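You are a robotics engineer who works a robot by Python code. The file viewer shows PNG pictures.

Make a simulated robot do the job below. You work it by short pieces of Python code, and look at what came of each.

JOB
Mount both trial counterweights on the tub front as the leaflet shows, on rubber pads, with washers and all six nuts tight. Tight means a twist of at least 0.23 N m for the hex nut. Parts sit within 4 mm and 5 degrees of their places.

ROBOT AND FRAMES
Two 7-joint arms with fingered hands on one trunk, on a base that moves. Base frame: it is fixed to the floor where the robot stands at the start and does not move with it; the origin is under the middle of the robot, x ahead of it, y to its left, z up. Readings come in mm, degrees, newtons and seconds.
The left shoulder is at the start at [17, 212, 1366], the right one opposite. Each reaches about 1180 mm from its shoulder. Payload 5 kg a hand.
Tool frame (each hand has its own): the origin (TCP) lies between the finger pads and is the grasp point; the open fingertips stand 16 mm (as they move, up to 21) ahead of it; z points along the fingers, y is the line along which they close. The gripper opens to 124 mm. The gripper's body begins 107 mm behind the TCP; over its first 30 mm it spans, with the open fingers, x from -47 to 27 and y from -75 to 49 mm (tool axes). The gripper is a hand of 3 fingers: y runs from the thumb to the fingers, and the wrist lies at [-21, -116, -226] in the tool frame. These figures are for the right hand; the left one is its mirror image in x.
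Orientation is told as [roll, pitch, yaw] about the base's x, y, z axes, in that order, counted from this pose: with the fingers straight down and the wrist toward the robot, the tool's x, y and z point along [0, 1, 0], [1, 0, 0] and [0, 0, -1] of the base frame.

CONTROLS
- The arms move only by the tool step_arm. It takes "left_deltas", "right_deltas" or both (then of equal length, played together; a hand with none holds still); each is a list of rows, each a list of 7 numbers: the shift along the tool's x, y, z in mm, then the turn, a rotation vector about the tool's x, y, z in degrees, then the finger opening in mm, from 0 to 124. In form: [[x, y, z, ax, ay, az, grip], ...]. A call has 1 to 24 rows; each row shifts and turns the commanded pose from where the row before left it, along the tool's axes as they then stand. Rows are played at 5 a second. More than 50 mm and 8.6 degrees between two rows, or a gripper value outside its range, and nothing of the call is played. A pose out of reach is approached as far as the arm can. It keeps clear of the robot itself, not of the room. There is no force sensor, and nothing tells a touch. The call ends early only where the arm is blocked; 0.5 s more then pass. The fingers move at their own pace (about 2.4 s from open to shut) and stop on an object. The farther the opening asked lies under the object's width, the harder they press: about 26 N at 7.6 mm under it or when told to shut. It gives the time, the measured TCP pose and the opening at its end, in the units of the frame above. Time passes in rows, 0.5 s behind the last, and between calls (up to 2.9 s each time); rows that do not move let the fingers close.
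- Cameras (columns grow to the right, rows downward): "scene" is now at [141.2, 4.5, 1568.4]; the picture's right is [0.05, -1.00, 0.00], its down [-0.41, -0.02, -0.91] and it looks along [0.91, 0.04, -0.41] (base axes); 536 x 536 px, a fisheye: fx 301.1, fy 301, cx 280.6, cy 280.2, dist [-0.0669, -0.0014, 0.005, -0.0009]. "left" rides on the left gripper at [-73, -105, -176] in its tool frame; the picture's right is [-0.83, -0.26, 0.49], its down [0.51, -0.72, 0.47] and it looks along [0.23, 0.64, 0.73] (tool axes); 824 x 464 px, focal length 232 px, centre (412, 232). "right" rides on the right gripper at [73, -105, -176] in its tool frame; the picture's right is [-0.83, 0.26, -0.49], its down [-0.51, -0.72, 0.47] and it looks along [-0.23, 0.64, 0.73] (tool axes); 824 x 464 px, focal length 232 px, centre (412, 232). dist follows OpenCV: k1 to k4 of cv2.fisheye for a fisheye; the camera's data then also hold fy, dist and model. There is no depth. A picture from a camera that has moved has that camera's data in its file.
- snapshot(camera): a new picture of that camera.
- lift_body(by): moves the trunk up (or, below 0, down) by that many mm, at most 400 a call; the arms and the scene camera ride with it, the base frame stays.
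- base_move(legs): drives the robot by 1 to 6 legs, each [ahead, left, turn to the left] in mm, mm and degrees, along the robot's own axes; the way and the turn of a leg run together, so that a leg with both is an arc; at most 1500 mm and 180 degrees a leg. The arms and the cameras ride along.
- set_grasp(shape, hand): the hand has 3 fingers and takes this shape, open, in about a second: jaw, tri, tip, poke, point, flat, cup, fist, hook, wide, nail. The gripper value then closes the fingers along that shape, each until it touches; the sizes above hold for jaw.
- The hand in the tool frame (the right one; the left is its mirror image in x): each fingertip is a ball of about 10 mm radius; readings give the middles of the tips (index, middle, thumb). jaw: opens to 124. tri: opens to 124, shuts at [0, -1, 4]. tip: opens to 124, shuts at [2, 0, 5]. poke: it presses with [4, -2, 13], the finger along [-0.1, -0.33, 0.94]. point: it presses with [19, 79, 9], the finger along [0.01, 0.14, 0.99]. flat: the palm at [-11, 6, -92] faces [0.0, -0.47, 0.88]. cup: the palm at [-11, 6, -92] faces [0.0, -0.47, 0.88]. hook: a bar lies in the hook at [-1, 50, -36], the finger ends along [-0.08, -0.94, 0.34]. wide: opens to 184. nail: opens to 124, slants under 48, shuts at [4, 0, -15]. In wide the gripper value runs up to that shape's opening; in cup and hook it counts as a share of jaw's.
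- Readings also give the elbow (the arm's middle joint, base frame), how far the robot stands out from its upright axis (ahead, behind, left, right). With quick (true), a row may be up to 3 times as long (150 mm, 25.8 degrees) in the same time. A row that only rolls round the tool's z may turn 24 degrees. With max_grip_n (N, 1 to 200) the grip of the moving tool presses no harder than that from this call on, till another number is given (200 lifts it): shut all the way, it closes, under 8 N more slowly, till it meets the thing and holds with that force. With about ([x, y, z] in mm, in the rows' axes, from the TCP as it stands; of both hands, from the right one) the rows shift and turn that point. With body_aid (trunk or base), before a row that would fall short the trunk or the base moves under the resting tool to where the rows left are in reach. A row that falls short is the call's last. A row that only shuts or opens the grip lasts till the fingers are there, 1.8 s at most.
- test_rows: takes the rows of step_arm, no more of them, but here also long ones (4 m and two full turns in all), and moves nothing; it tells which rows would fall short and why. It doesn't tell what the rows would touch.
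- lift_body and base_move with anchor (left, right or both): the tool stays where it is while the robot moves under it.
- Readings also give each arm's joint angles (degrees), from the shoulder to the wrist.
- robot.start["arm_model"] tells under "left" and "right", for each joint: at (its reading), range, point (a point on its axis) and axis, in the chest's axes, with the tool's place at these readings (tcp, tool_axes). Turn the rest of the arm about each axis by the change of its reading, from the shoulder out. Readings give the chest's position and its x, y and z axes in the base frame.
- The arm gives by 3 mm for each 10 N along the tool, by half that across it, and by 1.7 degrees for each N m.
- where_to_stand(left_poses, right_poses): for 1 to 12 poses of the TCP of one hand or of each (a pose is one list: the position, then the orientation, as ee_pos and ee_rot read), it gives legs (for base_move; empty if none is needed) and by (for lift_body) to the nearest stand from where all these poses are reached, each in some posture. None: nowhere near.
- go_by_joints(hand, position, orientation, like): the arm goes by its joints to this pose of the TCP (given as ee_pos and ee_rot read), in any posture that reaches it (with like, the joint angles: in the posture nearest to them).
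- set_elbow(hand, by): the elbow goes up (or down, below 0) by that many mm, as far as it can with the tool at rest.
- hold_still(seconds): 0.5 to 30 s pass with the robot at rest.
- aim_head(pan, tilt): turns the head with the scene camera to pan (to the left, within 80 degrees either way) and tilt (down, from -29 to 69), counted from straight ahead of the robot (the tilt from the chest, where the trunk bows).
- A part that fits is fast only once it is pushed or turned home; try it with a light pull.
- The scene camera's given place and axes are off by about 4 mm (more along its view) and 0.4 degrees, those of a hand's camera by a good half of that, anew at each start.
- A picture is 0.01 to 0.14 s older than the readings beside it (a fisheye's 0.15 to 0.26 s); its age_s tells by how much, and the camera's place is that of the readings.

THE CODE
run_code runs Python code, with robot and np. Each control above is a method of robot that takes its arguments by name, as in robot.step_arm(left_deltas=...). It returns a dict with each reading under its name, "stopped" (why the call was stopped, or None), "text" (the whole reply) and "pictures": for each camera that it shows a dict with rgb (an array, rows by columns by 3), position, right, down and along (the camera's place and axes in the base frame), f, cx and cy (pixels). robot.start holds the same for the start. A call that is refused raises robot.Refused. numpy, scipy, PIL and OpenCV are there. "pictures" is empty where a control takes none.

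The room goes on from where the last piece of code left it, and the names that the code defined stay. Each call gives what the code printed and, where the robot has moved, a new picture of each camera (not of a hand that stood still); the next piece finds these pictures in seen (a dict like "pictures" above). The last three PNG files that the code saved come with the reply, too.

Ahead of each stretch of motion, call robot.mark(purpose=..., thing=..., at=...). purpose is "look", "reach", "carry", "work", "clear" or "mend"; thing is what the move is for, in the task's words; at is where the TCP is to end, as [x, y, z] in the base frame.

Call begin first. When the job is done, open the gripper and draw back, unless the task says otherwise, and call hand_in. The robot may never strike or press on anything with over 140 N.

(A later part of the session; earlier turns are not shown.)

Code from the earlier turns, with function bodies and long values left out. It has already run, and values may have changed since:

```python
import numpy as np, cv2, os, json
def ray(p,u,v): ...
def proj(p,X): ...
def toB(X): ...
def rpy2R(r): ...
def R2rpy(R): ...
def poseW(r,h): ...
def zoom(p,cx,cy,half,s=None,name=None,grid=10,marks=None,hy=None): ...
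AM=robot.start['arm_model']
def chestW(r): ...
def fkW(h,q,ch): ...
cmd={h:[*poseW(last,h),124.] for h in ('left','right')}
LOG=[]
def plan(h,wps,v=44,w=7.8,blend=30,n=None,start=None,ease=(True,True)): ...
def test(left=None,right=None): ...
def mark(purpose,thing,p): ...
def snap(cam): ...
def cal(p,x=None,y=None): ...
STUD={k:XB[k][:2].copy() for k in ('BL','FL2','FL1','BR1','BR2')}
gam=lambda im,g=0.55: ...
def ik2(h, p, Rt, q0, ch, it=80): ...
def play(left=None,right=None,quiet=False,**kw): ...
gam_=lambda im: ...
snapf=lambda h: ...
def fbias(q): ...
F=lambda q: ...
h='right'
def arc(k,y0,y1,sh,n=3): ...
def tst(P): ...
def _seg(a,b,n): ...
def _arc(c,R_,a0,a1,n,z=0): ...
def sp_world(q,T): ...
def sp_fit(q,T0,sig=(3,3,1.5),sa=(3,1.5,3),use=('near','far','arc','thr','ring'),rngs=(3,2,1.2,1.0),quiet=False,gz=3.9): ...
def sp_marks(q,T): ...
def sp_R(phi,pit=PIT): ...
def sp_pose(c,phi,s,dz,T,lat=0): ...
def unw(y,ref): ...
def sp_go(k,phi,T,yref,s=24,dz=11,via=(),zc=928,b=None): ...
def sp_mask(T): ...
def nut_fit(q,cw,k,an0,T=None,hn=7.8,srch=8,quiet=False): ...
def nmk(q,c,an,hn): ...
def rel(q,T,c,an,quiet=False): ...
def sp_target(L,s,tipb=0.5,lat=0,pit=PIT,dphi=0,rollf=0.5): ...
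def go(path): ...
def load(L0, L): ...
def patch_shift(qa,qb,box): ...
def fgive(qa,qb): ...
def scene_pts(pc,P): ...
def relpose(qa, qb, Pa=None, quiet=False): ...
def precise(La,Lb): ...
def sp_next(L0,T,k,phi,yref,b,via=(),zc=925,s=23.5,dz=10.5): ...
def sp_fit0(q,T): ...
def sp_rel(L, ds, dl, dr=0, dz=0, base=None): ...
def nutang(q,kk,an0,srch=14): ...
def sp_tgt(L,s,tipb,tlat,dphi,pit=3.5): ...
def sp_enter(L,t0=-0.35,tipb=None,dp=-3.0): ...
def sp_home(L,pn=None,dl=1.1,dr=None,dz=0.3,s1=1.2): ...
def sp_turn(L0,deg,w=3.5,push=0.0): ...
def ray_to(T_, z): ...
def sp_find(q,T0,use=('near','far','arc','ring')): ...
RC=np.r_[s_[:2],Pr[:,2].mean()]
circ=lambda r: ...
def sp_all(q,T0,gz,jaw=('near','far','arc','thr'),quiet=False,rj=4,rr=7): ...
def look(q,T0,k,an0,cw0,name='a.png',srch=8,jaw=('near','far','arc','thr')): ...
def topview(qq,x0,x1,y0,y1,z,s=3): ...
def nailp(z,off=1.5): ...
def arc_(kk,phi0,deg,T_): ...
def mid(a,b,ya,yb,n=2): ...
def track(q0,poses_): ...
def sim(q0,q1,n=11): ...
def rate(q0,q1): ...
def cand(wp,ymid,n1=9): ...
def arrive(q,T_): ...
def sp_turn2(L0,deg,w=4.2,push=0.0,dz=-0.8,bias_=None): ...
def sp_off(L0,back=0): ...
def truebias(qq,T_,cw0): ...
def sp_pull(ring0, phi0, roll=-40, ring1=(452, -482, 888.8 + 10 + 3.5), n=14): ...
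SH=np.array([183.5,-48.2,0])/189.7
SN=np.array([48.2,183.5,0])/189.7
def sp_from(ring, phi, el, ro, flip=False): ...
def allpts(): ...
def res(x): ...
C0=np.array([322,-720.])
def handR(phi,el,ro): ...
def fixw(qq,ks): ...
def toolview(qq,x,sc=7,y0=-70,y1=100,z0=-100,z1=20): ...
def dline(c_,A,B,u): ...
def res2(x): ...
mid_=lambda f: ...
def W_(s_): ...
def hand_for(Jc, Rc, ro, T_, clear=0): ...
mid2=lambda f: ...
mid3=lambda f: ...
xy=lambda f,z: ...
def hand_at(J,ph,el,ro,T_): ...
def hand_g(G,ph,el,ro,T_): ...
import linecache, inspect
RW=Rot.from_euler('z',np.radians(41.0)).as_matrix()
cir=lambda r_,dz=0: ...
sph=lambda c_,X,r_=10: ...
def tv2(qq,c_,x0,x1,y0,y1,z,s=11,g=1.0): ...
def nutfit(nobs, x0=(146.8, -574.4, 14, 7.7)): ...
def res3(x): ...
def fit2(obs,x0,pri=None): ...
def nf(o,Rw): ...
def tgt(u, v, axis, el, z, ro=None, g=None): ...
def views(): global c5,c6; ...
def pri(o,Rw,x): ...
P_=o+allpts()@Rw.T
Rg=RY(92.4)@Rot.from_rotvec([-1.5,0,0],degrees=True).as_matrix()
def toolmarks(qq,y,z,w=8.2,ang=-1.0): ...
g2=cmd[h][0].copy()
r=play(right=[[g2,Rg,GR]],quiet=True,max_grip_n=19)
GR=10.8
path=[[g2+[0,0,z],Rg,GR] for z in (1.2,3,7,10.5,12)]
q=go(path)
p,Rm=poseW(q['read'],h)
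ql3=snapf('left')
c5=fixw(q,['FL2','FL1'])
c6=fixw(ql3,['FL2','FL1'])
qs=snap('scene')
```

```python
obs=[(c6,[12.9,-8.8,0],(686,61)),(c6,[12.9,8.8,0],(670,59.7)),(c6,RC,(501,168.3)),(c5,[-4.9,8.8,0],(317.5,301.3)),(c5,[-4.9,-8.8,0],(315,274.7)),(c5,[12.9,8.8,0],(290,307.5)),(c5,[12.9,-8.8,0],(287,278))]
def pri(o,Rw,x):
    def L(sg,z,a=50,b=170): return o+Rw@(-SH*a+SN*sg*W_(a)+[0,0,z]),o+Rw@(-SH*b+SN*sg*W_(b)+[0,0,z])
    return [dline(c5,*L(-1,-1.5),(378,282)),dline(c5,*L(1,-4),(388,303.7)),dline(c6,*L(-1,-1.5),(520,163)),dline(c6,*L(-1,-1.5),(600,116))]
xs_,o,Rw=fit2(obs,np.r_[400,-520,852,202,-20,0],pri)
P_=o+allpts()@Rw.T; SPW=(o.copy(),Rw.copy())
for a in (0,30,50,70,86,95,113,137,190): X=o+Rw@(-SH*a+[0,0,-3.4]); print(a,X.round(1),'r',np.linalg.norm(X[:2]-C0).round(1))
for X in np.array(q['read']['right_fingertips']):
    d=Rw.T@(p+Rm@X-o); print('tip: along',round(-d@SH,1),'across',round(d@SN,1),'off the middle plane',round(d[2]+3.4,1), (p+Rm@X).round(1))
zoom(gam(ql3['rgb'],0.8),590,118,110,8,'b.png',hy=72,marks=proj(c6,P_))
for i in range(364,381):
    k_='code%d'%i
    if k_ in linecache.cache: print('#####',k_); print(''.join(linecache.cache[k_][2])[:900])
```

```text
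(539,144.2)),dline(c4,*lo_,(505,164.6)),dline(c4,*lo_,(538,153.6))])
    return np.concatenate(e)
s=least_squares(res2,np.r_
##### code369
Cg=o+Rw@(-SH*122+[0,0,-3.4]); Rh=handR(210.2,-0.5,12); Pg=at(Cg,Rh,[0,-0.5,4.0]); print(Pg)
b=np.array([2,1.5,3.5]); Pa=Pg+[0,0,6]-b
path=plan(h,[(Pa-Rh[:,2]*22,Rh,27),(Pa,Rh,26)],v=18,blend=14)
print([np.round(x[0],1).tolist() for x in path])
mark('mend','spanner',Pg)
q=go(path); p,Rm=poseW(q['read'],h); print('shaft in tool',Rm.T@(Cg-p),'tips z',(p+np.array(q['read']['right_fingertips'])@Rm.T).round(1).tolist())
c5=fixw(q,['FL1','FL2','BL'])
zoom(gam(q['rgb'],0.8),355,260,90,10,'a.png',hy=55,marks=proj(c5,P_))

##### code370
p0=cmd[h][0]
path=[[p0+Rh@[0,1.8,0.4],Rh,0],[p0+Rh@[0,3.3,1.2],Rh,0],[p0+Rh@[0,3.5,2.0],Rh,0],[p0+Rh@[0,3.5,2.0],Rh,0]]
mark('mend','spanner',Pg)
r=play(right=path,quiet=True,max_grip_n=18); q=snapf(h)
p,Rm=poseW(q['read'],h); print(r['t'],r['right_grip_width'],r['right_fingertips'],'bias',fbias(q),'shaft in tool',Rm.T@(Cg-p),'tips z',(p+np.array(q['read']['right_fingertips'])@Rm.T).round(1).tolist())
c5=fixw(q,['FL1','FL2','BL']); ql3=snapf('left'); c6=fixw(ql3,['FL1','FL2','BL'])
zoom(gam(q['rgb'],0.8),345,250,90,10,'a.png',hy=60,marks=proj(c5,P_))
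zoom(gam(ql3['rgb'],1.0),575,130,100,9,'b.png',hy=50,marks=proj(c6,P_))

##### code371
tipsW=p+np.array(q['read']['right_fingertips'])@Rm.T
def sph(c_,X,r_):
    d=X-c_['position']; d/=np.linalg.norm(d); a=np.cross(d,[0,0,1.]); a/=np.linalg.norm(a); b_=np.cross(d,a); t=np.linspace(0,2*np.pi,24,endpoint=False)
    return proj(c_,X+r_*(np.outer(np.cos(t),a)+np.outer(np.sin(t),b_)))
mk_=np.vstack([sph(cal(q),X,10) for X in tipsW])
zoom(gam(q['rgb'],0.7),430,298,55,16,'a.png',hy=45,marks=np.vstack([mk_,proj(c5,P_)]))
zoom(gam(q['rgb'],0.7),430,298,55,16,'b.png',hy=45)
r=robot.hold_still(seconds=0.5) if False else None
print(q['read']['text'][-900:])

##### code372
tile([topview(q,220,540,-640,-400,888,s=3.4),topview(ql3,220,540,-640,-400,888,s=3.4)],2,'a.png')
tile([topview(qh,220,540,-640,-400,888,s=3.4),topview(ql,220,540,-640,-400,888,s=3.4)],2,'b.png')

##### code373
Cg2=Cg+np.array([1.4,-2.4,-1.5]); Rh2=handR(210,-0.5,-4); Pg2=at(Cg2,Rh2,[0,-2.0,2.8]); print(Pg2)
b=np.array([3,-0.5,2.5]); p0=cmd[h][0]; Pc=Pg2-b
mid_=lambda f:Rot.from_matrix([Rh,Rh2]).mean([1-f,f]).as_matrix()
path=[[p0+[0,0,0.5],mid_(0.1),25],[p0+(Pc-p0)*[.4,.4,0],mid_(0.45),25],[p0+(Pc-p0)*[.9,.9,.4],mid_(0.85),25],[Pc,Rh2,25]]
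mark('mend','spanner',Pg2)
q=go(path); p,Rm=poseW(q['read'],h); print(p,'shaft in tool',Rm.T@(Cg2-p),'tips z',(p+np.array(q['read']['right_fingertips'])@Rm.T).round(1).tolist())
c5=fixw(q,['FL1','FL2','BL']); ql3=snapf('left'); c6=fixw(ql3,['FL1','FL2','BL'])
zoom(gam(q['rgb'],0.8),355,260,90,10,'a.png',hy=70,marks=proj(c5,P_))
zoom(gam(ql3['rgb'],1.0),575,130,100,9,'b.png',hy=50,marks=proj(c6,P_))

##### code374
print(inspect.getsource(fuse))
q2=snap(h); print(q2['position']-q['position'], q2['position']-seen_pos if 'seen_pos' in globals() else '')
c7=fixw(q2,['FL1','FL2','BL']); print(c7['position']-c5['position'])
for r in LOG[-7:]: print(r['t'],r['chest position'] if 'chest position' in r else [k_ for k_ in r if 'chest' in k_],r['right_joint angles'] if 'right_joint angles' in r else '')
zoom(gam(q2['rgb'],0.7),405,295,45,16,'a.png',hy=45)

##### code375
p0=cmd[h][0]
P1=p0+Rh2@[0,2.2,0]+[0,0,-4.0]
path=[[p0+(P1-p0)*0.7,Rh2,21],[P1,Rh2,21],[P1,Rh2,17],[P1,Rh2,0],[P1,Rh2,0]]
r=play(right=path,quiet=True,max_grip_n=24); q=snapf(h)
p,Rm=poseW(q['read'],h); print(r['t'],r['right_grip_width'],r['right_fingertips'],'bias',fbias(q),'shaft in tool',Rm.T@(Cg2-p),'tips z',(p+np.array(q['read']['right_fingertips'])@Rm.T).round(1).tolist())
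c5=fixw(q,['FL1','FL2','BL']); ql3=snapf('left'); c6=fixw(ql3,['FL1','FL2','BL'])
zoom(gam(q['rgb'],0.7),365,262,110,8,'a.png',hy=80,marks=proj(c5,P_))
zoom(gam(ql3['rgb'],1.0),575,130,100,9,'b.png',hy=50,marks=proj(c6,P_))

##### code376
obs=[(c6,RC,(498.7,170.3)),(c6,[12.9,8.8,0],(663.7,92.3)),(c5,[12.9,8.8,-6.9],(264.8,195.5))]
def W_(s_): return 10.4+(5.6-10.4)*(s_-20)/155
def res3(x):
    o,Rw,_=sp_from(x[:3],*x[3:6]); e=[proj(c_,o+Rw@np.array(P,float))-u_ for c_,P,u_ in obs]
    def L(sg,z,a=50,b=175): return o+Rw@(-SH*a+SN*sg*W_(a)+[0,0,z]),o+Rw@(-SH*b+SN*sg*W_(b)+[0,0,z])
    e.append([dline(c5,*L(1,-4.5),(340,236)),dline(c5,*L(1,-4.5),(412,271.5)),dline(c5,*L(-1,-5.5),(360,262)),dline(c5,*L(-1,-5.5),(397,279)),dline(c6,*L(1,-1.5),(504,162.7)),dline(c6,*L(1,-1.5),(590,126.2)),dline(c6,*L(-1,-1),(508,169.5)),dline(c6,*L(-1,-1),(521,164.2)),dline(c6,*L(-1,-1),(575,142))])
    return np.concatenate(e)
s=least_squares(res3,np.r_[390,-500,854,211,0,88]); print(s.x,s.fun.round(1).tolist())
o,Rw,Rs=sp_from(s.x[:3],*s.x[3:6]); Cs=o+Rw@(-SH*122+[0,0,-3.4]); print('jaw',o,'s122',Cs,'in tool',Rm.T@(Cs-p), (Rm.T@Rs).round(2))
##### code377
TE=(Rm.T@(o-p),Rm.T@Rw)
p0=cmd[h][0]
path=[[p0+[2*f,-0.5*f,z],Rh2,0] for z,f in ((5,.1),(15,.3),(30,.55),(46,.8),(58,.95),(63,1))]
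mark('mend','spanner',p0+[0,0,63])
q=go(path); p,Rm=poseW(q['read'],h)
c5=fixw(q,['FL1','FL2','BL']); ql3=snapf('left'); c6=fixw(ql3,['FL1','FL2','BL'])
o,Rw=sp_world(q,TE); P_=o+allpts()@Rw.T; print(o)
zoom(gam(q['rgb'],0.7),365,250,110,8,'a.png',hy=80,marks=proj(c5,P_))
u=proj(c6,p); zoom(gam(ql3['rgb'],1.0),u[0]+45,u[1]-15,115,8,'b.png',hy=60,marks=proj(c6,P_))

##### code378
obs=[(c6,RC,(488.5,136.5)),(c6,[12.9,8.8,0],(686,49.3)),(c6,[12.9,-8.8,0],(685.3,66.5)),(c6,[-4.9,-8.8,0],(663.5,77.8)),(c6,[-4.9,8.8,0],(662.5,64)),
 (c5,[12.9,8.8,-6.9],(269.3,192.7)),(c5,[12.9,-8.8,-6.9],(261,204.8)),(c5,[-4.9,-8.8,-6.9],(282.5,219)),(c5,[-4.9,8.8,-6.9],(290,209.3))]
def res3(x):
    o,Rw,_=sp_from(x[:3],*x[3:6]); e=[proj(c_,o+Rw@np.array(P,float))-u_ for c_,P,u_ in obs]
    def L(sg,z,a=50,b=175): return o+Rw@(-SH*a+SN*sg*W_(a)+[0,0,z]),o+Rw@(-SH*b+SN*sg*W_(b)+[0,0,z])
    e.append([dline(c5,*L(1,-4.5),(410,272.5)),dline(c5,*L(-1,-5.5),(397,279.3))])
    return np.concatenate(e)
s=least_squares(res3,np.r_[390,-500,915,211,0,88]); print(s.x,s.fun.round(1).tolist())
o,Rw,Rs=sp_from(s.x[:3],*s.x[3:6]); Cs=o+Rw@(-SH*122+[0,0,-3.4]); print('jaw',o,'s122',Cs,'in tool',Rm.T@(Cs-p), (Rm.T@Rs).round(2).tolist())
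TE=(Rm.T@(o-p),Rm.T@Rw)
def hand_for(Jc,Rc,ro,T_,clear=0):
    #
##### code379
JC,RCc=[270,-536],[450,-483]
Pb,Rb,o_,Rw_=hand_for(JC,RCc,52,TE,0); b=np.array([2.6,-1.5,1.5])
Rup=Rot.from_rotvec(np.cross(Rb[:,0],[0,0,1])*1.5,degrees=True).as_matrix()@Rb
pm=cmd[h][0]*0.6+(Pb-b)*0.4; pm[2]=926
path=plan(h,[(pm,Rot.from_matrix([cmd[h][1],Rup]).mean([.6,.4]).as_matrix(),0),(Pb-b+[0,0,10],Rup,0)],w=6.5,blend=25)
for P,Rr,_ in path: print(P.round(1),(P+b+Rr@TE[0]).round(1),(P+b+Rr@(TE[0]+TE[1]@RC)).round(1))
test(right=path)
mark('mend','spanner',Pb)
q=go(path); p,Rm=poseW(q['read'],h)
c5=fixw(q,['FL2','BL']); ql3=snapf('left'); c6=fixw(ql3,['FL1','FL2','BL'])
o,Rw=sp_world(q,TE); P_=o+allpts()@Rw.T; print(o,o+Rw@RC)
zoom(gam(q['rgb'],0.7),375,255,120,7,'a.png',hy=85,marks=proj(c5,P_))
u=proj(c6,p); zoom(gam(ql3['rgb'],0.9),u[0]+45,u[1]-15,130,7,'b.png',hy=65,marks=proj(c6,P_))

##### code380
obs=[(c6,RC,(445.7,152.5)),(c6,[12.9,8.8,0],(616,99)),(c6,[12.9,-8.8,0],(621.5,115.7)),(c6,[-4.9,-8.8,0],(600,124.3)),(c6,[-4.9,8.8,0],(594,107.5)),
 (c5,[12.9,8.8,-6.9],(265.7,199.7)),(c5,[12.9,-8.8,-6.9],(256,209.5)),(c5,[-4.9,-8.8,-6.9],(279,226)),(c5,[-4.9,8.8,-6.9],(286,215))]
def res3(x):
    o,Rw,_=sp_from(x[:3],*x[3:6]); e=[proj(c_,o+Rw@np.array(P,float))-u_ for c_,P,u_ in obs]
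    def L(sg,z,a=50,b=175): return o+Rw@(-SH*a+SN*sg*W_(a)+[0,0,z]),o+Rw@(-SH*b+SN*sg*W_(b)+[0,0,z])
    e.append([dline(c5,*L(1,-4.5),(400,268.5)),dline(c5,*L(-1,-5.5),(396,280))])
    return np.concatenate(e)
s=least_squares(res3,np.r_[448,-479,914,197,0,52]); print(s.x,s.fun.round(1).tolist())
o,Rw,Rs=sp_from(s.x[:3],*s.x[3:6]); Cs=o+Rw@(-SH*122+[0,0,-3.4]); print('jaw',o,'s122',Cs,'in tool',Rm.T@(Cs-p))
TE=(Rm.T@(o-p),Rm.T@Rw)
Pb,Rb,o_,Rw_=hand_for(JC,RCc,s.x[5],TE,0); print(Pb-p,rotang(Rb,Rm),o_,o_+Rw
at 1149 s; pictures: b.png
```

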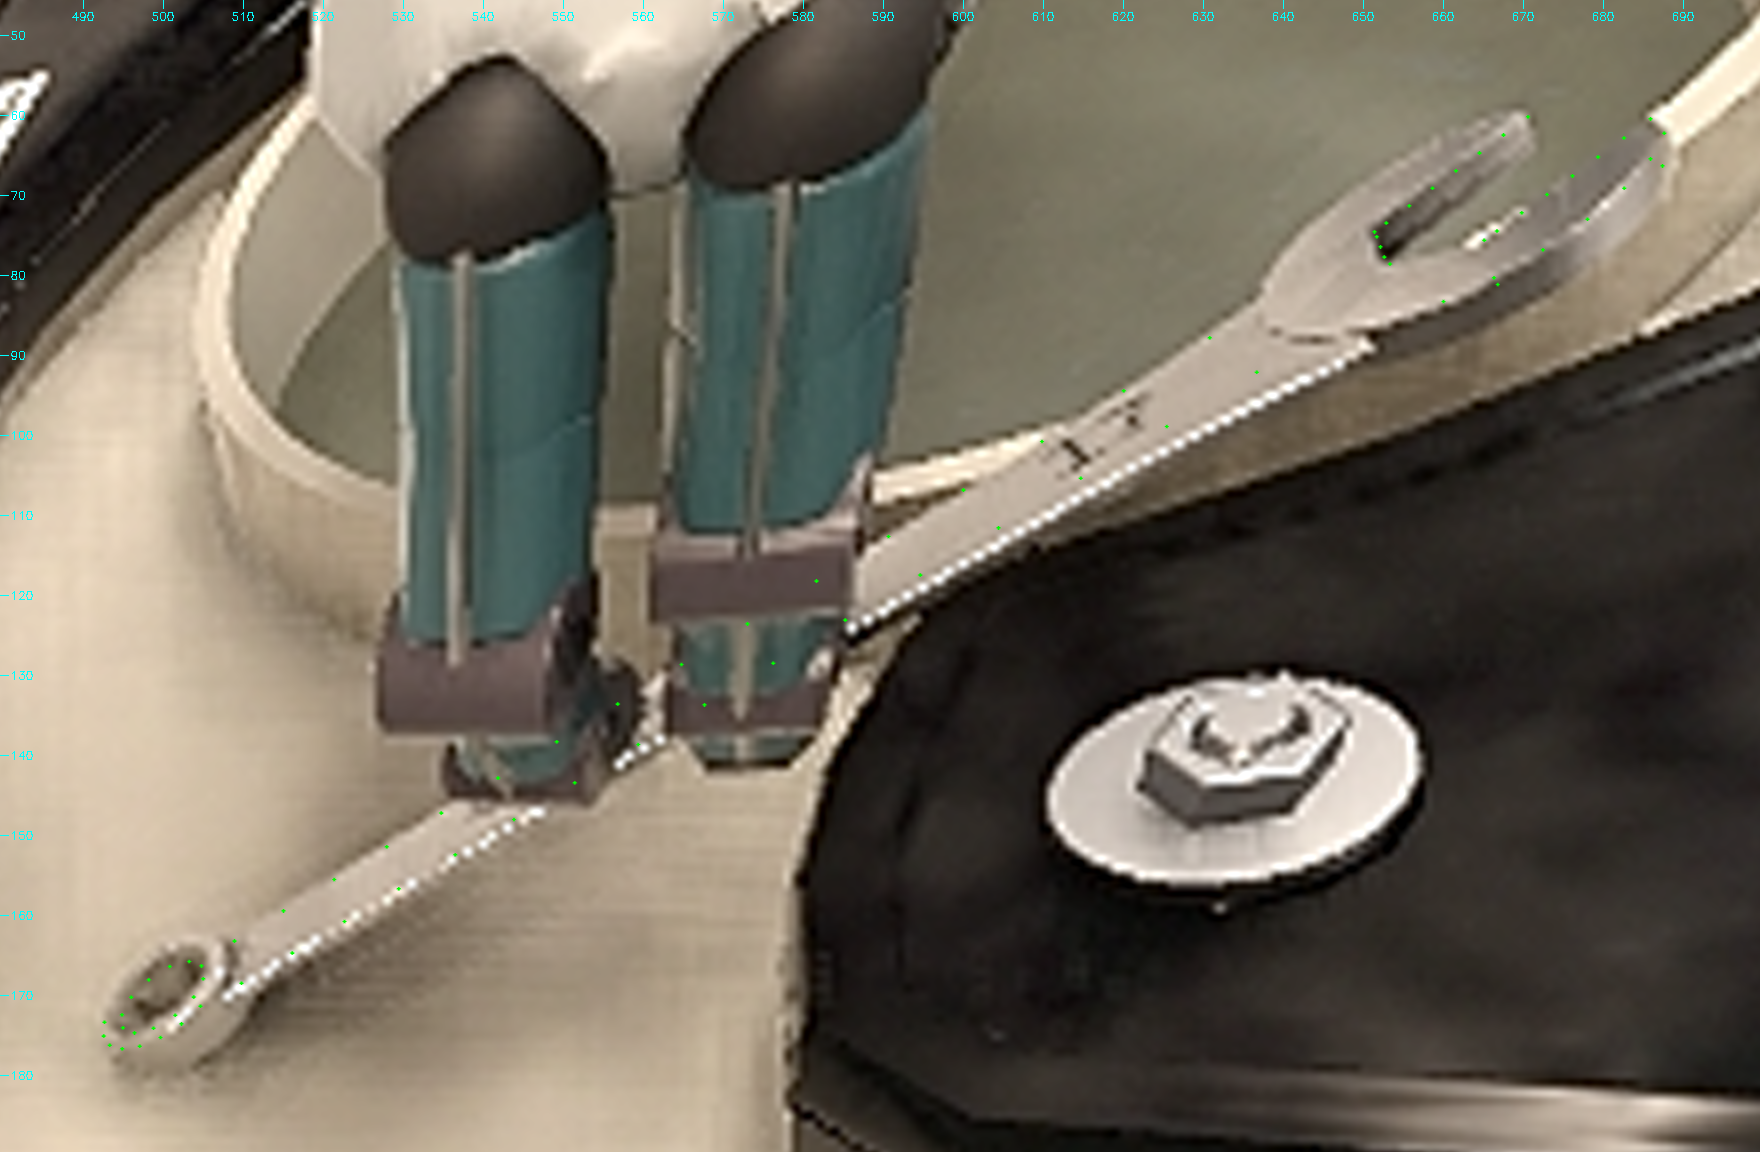

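```python
print(xs_.round(1))
for a in (0,30,50,70,86,95,113,137,190): X=o+Rw@(-SH*a+[0,0,-3.4]); print(a,X.round(1),'r',np.linalg.norm(X[:2]-C0).round(1))
for X in np.array(q['read']['right_fingertips']):
    d=Rw.T@(p+Rm@X-o); print('tip: along',round(-d@SH,1),'across',round(d@SN,1),'off the middle plane',round(d[2]+3.4,1), (p+Rm@X).round(1))
print(C0, q['read']['text'][-1100:])
for l in LOG:
    if 'right_fingertips' in l and 1076<l['t']<1087: print(l['t'],l['right_grip_width'],l['right_fingertips'])
```

```text
[ 383.2 -498.5  855.3  212.   -18.1  -13.5]
0 [ 228.5 -594.   909.8] r 157.0
30 [ 252.6 -578.8  900.5] r 157.3
50 [ 268.7 -568.8  894.3] r 160.4
70 [ 284.9 -558.7  888. ] r 165.6
86 [ 297.7 -550.6  883. ] r 171.1
95 [ 305.  -546.1  880.2] r 174.8
113 [ 319.5 -537.   874.6] r 183.0
137 [ 338.8 -524.9  867.2] r 195.9
190 [ 381.5 -498.1  850.7] r 229.7
tip: along 88.9 across -27.3 off the middle plane 9.3 [ 291.1 -525.9  896.9]
tip: along 109.9 across -16.3 off the middle plane 18.9 [ 316.7 -525.3  896.7]
tip: along 81.9 across 4.5 off the middle plane 15.3 [ 302.3 -557.1  897.5]
[ 322. -720.] t: 1148.9
left_ee_pos: [1001.7, -78.6, 966.5]
left_ee_rot: [0.1, -0.5, 1.4]
left_grip_width: 89.8
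left_shape: jaw
left_fingertips: [[-8.0, 53.8, 5.0], [14.6, 53.6, 5.1], [-0.4, -54.6, 3.9]]
left_joint angles: [64.4, 79.5, -72.4, 104.0, 94.4, -39.7, -23.8]
left_elbow: [486.9, -217.1, 1310.8]
right_ee_pos: [1131.5, -316.1, 900.5]
right_ee_rot: [-0.6, -1.8, 133.4]
right_grip_width: 11.1
right_shape: jaw
right_fingertips: [[9.4, 15.2, 4.7], [-16.2, 14.8, 5.1], [-0.5, -16.4, 3.2]]
right_joint angles: [68.0, 22.6, -81.4, 98.9, 74.1, -53.5, -22.2]
right_elbow: [1391.8, -803.6, 1138.5]
right joints allow a turn about the tool's z of: [120.0, -160.0]
trunk travel left (down, up): [-553.0, 10.0]
robot x, y, heading: [846.0, -796.5, 41.6]
stands out: [682.0, 260.0, 754.0, 440.0]
chest position: [842.7, -805.0, 1371.9]
chest axes: [[0.7372, 0.6559, -0.1625], [-0.6647, 0.7471, 0.0001], [0.1215, 0.1079, 0.9867]]
head pan, tilt: [-0.1, 48.0]
1076.3 2.7 [[8.9, 10.0, 5.3], [-16.0, 9.7, 6.0], [0.1, -16.9, 3.7]]
1077.6 24.3 [[8.9, 21.3, 4.5], [-16.5, 22.3, 5.8], [0.0, -23.1, 2.9]]
1079.3 9.6 [[8.3, 9.0, 2.2], [-15.9, 13.5, 3.8], [0.9, -5.2, 0.5]]
1080.8 5.9 [[8.5, 8.3, 4.1], [-15.4, 12.1, 3.3], [1.7, -5.5, 1.3]]
1083.1 4.8 [[9.2, 7.7, 4.4], [-15.7, 10.9, 4.1], [0.8, -7.0, 1.5]]
1086.6 42.8 [[8.3, 30.8, 5.0], [-16.0, 31.3, 4.5], [-1.3, -32.6, 3.2]]
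at 1149 s; pictures: none, as the robot has not moved
```

```python
pc=cal(q); p,Rm=poseW(q['read'],h)
def onx(u,v,x):
    d=Rm.T@ray(pc,u,v); o_=Rm.T@(pc['position']-p); return (o_+d*(x-o_[0])/d[0]).round(1)
im=zoom(gam(q['rgb'],0.6),435,255,65,13,'a.png',hy=62)
print(onx(407,246,18),onx(422,220,20),onx(400,298,10))
def poseR(p_,R_): return [*map(float,toB(p_)),*map(float,R2rpy(RW@R_))] if 'R2rpy' in globals() else None
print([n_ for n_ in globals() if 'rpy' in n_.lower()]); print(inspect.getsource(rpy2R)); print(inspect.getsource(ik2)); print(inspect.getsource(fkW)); print(AM['right']['range'])
```

```text
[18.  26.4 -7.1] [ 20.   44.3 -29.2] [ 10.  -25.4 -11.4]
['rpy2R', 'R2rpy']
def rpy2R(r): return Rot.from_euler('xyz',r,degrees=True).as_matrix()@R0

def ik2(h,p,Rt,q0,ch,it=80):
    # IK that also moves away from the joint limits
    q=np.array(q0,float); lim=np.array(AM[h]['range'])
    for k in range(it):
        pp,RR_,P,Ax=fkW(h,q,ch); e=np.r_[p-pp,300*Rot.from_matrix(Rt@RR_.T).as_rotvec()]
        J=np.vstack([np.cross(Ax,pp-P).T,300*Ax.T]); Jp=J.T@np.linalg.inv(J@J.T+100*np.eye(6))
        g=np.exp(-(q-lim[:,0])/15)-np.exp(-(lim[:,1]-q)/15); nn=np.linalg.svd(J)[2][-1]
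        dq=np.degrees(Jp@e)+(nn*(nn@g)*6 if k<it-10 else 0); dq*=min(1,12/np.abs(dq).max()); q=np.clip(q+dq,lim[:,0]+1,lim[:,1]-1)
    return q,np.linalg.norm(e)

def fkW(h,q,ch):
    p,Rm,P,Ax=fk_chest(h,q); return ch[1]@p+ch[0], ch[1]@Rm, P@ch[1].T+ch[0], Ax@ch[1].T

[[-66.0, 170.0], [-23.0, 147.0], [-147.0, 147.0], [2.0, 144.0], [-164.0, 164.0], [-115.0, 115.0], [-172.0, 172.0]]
at 1149 s; pictures: a.png
```

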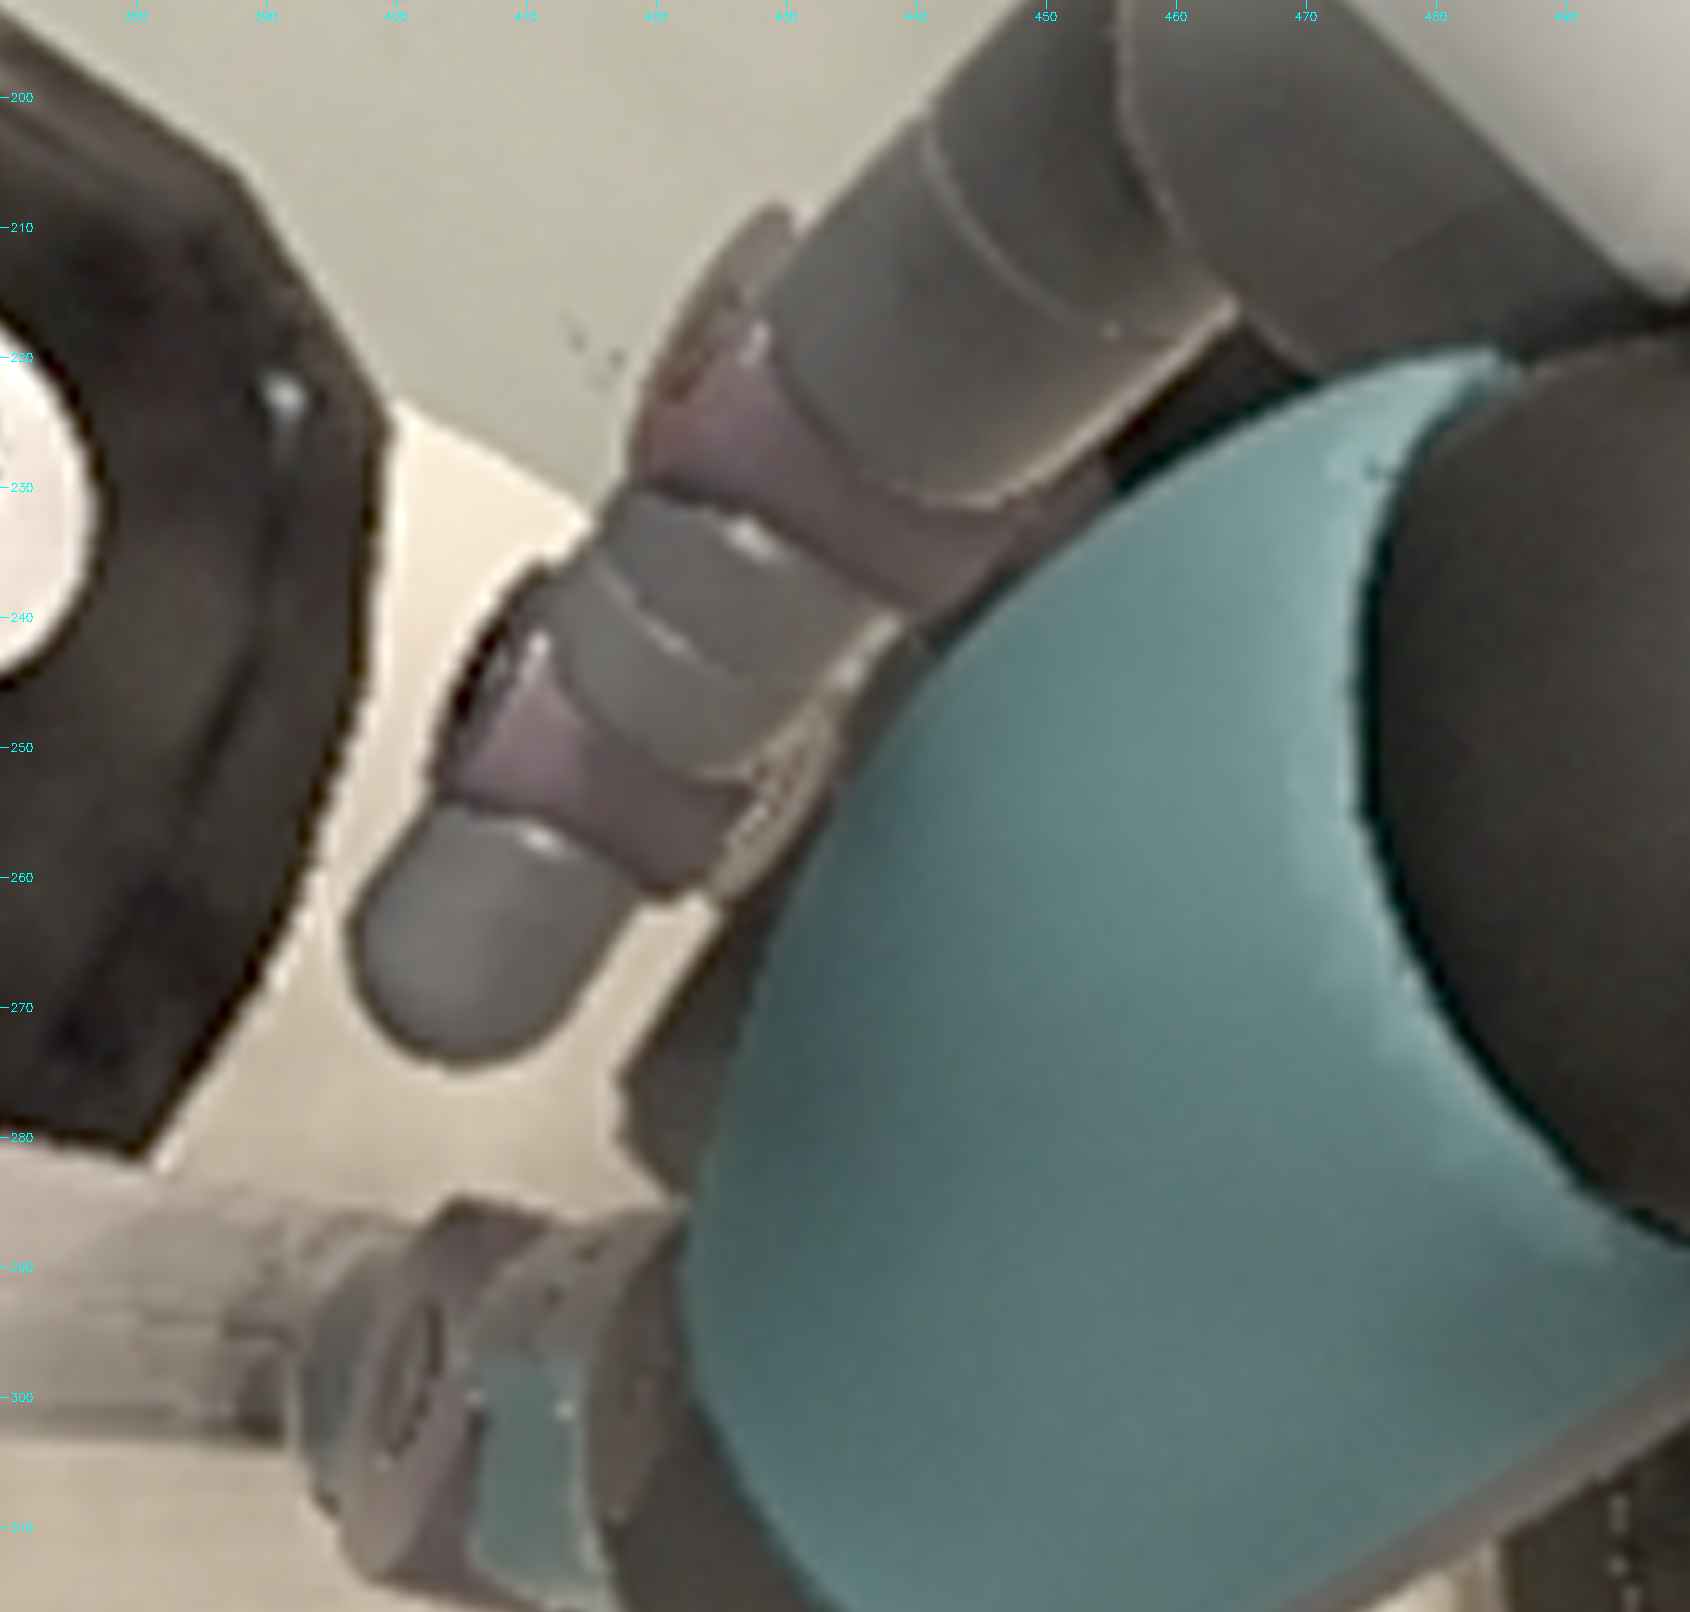

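```python
FWP=np.array([(279,-563),(283,-535),(282,-510),(272,-477),(254,-463),(167,-463),(133,-477),(105,-505),(92,-545),(88,-700),(158,-700),(160,-660),(175,-632),(200,-607),(240,-584)],np.float32)
BWP=np.array([(432,-466),(432,-500),(453,-514),(468,-535),(482,-570),(493,-610),(560,-610),(520,-480),(470,-450)],np.float32)
def prism(P,X,top):
    d=-cv2.pointPolygonTest(P,(float(X[0]),float(X[1])),True); dz=X[2]-top
    return np.hypot(max(d,0),max(dz,0)) if (d>0 or dz>0) else max(d,dz)
def obst(X):
    rr=np.linalg.norm(X[:2]-C0); dc=abs(rr-126)-4
    return min(prism(FWP,X,888.8),prism(BWP,X,888.8),np.hypot(max(dc,0),max(X[2]-877,0)) if (dc>0 or X[2]>877) else -1,np.hypot(max(rr-270,0),max(X[2]-841,0)),X[2]-786,min(np.hypot(max(np.linalg.norm(X[:2]-STUD[k_])-10,0),max(X[2]-901,0)) for k_ in STUD))
def balls(c):
    y=9.5+0.5*c; B_=[]
    for x in (9,-16): B_+=[((x,y,4.5),10),((x,y+11,-7),11.5),((x,y*0.85+23,-18),11.5),((x,y*0.7+34,-29.5),13),((x,y*0.35+41,-52),12.5),((x,46,-75),16),((x,35,-107),18)]
    return B_+[((0,-y-1,3),10),((0,-y-10,-11.4),12),((-3,-y*0.6-28,-35),16),((-5,-45,-65),24),((73,-105,-176),30)]
def clear(P,R_,c): return min((obst(P+R_@np.array(X))-r_,i) for i,(X,r_) in enumerate(balls(c)))
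def HR(yaw,pit,rho): return handR(yaw+90,pit,-rho)
print(HR(122,0,30).round(2))
for al in (95,105,115,125):
    Sg=o+Rw@(-SH*al+[0,0,-3.4])
    for yaw in (122,112):
        out=[]
        for rho in (25,35):
            for pit in (-5,-14):
                R_=HR(yaw,pit,rho); P=Sg-R_@[0,-0.5,2]; out.append('r%d p%d: %.0f(%d)'%(rho,pit,*clear(P,R_,26)))
        print(al,yaw,out)
ch=chestW(q['read']); qn=np.array(q['read']['right_joint angles'])
for nm,P,R_ in [('pick',np.array([325,-533,875.]),HR(116,-10,33))]+[('az%d'%az,np.array([146.8+120*np.cos(np.radians(az)),-574.4+120*np.sin(np.radians(az)),905]),HR(az+90,3,85)) for az in (177,150,125)]:
    for dx in (0,250):
        qq,e=ik2(h,P+[dx,0,0],R_,qn if nm=='pick' else [40,20,-30,100,0,0,0],ch,it=150); print(nm,dx,qq.round(),round(e,1),fkW(h,qq,ch)[2][3].round())
```

```text
[[-0.8 -0.5 -0.3]
 [-0.5  0.7  0.4]
 [ 0.   0.5 -0.9]]
95 122 ['r25 p-5: -7(0)', 'r25 p-14: -5(0)', 'r35 p-5: -6(16)', 'r35 p-14: -7(16)']
95 112 ['r25 p-5: -4(0)', 'r25 p-14: -2(0)', 'r35 p-5: -6(16)', 'r35 p-14: -7(16)']
105 122 ['r25 p-5: 2(0)', 'r25 p-14: 2(16)', 'r35 p-5: -7(16)', 'r35 p-14: -7(16)']
105 112 ['r25 p-5: 0(16)', 'r25 p-14: -0(16)', 'r35 p-5: -9(16)', 'r35 p-14: -10(16)']
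115 122 ['r25 p-5: 4(16)', 'r25 p-14: 5(16)', 'r35 p-5: -3(16)', 'r35 p-14: -2(16)']
115 112 ['r25 p-5: -0(16)', 'r25 p-14: -0(16)', 'r35 p-5: -9(16)', 'r35 p-14: -8(16)']
125 122 ['r25 p-5: 8(16)', 'r25 p-14: 9(16)', 'r35 p-5: 1(17)', 'r35 p-14: 1(17)']
125 112 ['r25 p-5: 2(16)', 'r25 p-14: 3(16)', 'r35 p-5: -3(16)', 'r35 p-14: -3(17)']
pick 0 [ 57.  14. -65.  68. 119. -72. -79.] 0.0 [  143. -1014.  1061.]
pick 250 [ 73.  -5. -60.  16. 121. -90. -99.] 89.0 [ 217. -853. 1177.]
az177 0 [   1.  -22.  -28.   51.   27.  114. -100.] 249.6 [-253. -737.  932.]
az177 250 [ 39. -22.  -1.  18.  38. 114. -88.] 301.3 [  31. -749. 1000.]
az150 0 [  21.  -22.    2.   31.   25.  114. -104.] 469.7 [ -96. -753.  940.]
az150 250 [ 48. -22.  29.  15.  20. 112. -99.] 430.9 [  87. -765. 1036.]
az125 0 [  39.  -22.   -3.    3.  -14.  114. -171.] 510.2 [  30. -748. 1000.]
az125 250 [  54.  -20.   28.    6.   -1.  114. -143.] 494.9 [ 123. -781. 1064.]
at 1149 s; pictures: none, as the robot has not moved
```

```python
def HR(yaw,pit,rho): return handR(yaw+90,pit,rho)
print(HR(122,-10,30).round(2))
for al in (105,115,125,135):
    Sg=o+Rw@(-SH*al+[0,0,-3.4])
    for yaw in (122,112):
        out=[]
        for rho in (25,35):
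            for pit in (0,-12):
                R_=HR(yaw,pit,rho); P=Sg-R_@[0,-0.5,2]; out.append('r%d p%d: %.0f(%d)'%(rho,pit,*clear(P,R_,26)))
        print(al,yaw,out)
def best(P,R_,seeds):
    return min((ik2(h,P,R_,s_,ch,it=150) for s_ in seeds),key=lambda z:z[1])
SE=[qn,[40,20,-30,100,0,0,0],[20,30,-20,110,90,30,60],[20,30,-20,110,-90,-30,60],[20,30,-20,110,90,-30,-60],[20,30,-20,110,-60,40,120]]
for nm,P,R_ in [('pick%d'%rho,np.array([325,-533,875.]),HR(116,-8,rho)) for rho in (25,35)]+[('az%d'%az,np.array([146.8+120*np.cos(np.radians(az)),-574.4+120*np.sin(np.radians(az)),905]),HR(az+90,3,85)) for az in (177,150,125)]:
    for dx in (0,250):
        qq,e=best(P+[dx,0,0],R_,SE if nm[0]=='a' else SE[:1]); print(nm,dx,qq.round(),round(e,1),fkW(h,qq,ch)[2][3].round())
```

```text
[[-0.8 -0.5  0.1]
 [-0.5  0.7 -0.5]
 [ 0.2 -0.5 -0.8]]
105 122 ['r25 p0: -16(3)', 'r25 p-12: -15(3)', 'r35 p0: -16(3)', 'r35 p-12: -17(3)']
105 112 ['r25 p0: -7(3)', 'r25 p-12: -5(3)', 'r35 p0: -7(3)', 'r35 p-12: -7(3)']
115 122 ['r25 p0: -7(3)', 'r25 p-12: -6(3)', 'r35 p0: -10(4)', 'r35 p-12: -8(3)']
115 112 ['r25 p0: 3(3)', 'r25 p-12: 4(3)', 'r35 p0: 2(4)', 'r35 p-12: 2(3)']
125 122 ['r25 p0: 2(3)', 'r25 p-12: 4(3)', 'r35 p0: -1(4)', 'r35 p-12: 2(3)']
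125 112 ['r25 p0: 8(0)', 'r25 p-12: 5(7)', 'r35 p0: 5(0)', 'r35 p-12: 2(7)']
135 122 ['r25 p0: 5(0)', 'r25 p-12: 2(7)', 'r35 p0: 2(0)', 'r35 p-12: -1(7)']
135 112 ['r25 p0: 5(0)', 'r25 p-12: 2(7)', 'r35 p0: 2(0)', 'r35 p-12: -1(7)']
pick25 0 [ 81.   4. -96.  77.  88. -76. -43.] 0.0 [ 239. -927. 1215.]
pick25 250 [ 83. -22. -86.   3.  90. -82. -90.] 50.5 [ 195. -715. 1248.]
pick35 0 [ 83.  -0. -99.  75.  84. -80. -39.] 0.0 [ 241. -890. 1228.]
pick35 250 [ 82. -22. -90.   3.  84. -82. -86.] 76.7 [ 193. -715. 1243.]
az177 0 [  71.   36. -119.  135.   12.  -35. -138.] 0.0 [  134. -1187.  1161.]
az177 250 [  98.   26. -134.  110.   22.   -2. -126.] 0.0 [  228. -1111.  1337.]
az150 0 [  50.   27. -106.  134.   -6.  -65. -120.] 0.0 [   68. -1112.  1026.]
az150 250 [  79.   26. -112.  114.   15.  -38. -113.] 0.0 [  198. -1106.  1200.]
az125 0 [  23.   14.  -86.  125.  -22.  -81. -126.] 0.0 [  -97. -1011.   911.]
az125 250 [  66.   16. -100.  109.    8.  -64. -102.] 0.0 [  176. -1024.  1108.]
at 1149 s; pictures: none, as the robot has not moved
```

```python
SPP=np.array([o+Rw@(-SH*a+SN*sg*W_(a)*f+[0,0,-3.4]) for a in np.arange(20,200,3) for sg in (1,-1) for f in (0,0.7)])
def clsp(P,R_,c): return min(np.linalg.norm(SPP-(P+R_@np.array(X)),axis=1).min()-r_-2.5 for X,r_ in balls(c))
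Sg=o+Rw@(-SH*123+[0,0,-3.4]); Rg=HR(115.5,-6,30); Pg=Sg-Rg@[0,-0.8,0.5]; b=np.array([1.6,-1.2,0.8])
pre=Pg-Rg[:,2]*20+[3,0,4]
path=plan(h,[(pre-b,Rg,28),(Pg-b,Rg,27)],w=6.8,blend=12); path=[[x[0],x[1],27] for x in path]
for x in path: print((x[0]+b).round(1),np.round(clear(x[0]+b,x[1],27),1),round(clsp(x[0]+b,x[1],27),1))
t=test(right=path); assert 'every row' in t['text']
assert min(clear(x[0]+b,x[1],27)[0] for x in path)>1 and min(clsp(x[0]+b,x[1],27) for x in path)>-0.5
mark('mend','spanner',Pg)
q=go(path); p,Rm=poseW(q['read'],h); ql3=snapf('left'); c5=fixw(q,['FL2']); c6=fixw(ql3,['FL2','FL1']); print(p.round(1),'shaft in tool',(Rm.T@(Sg-p)).round(1))
zoom(gam(q['rgb'],0.8),350,245,105,8,'a.png',hy=70,marks=proj(c5,P_))
zoom(gam(ql3['rgb'],0.8),590,118,110,8,'b.png',hy=72,marks=proj(c6,P_))
```

```text
[ 303.1 -538.9  901.6] [2.9 0. ] 5.9
[ 306.8 -536.2  900.3] [3.6 0. ] 8.2
[ 311.1 -533.1  898.7] [5.7 0. ] 10.8
[ 315.4 -530.   897.2] [7.5 1. ] 12.5
[ 319.7 -526.9  895.5] [9.2 1. ] 11.6
[ 324.  -524.5  892.4] [10.2  3. ] 9.5
[ 327.2 -525.   885.1] [8.5 3. ] 5.1
[ 327.2 -531.1  871.6] [3.6 7. ] 4.8
8 rows: every row is in reach
right fingertips at the last pose, as now bent (base frame): [[1131.0, -296.0, 860.0], [1141.0, -274.0, 858.0], [1160.0, -297.0, 877.0]]
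t 1151.5 yaw 119.0 g 26.6 [[9.2, 23.2, 5.1], [-15.4, 22.8, 4.5], [0.4, -23.3, 3.5]] bias [ 2.  -0.2  1.1] dyaw -0.61
right FL2 [-0.4  0.7  0. ]
[ 0.3 -0.5 -0.2 -0.  -0.   0. ]
left FL2 [ 2.7  2.9 -0. ]
left FL1 [ 3.7  3.3 -0. ]
[-1.3 -0.3  1.1 -0.1  0.1 -0.2]
[ 327.5 -530.1  871.9] shaft in tool [ 0.7 -1.3  1.2]
at 1151 s; pictures: scene, right, a.png, b.png
```

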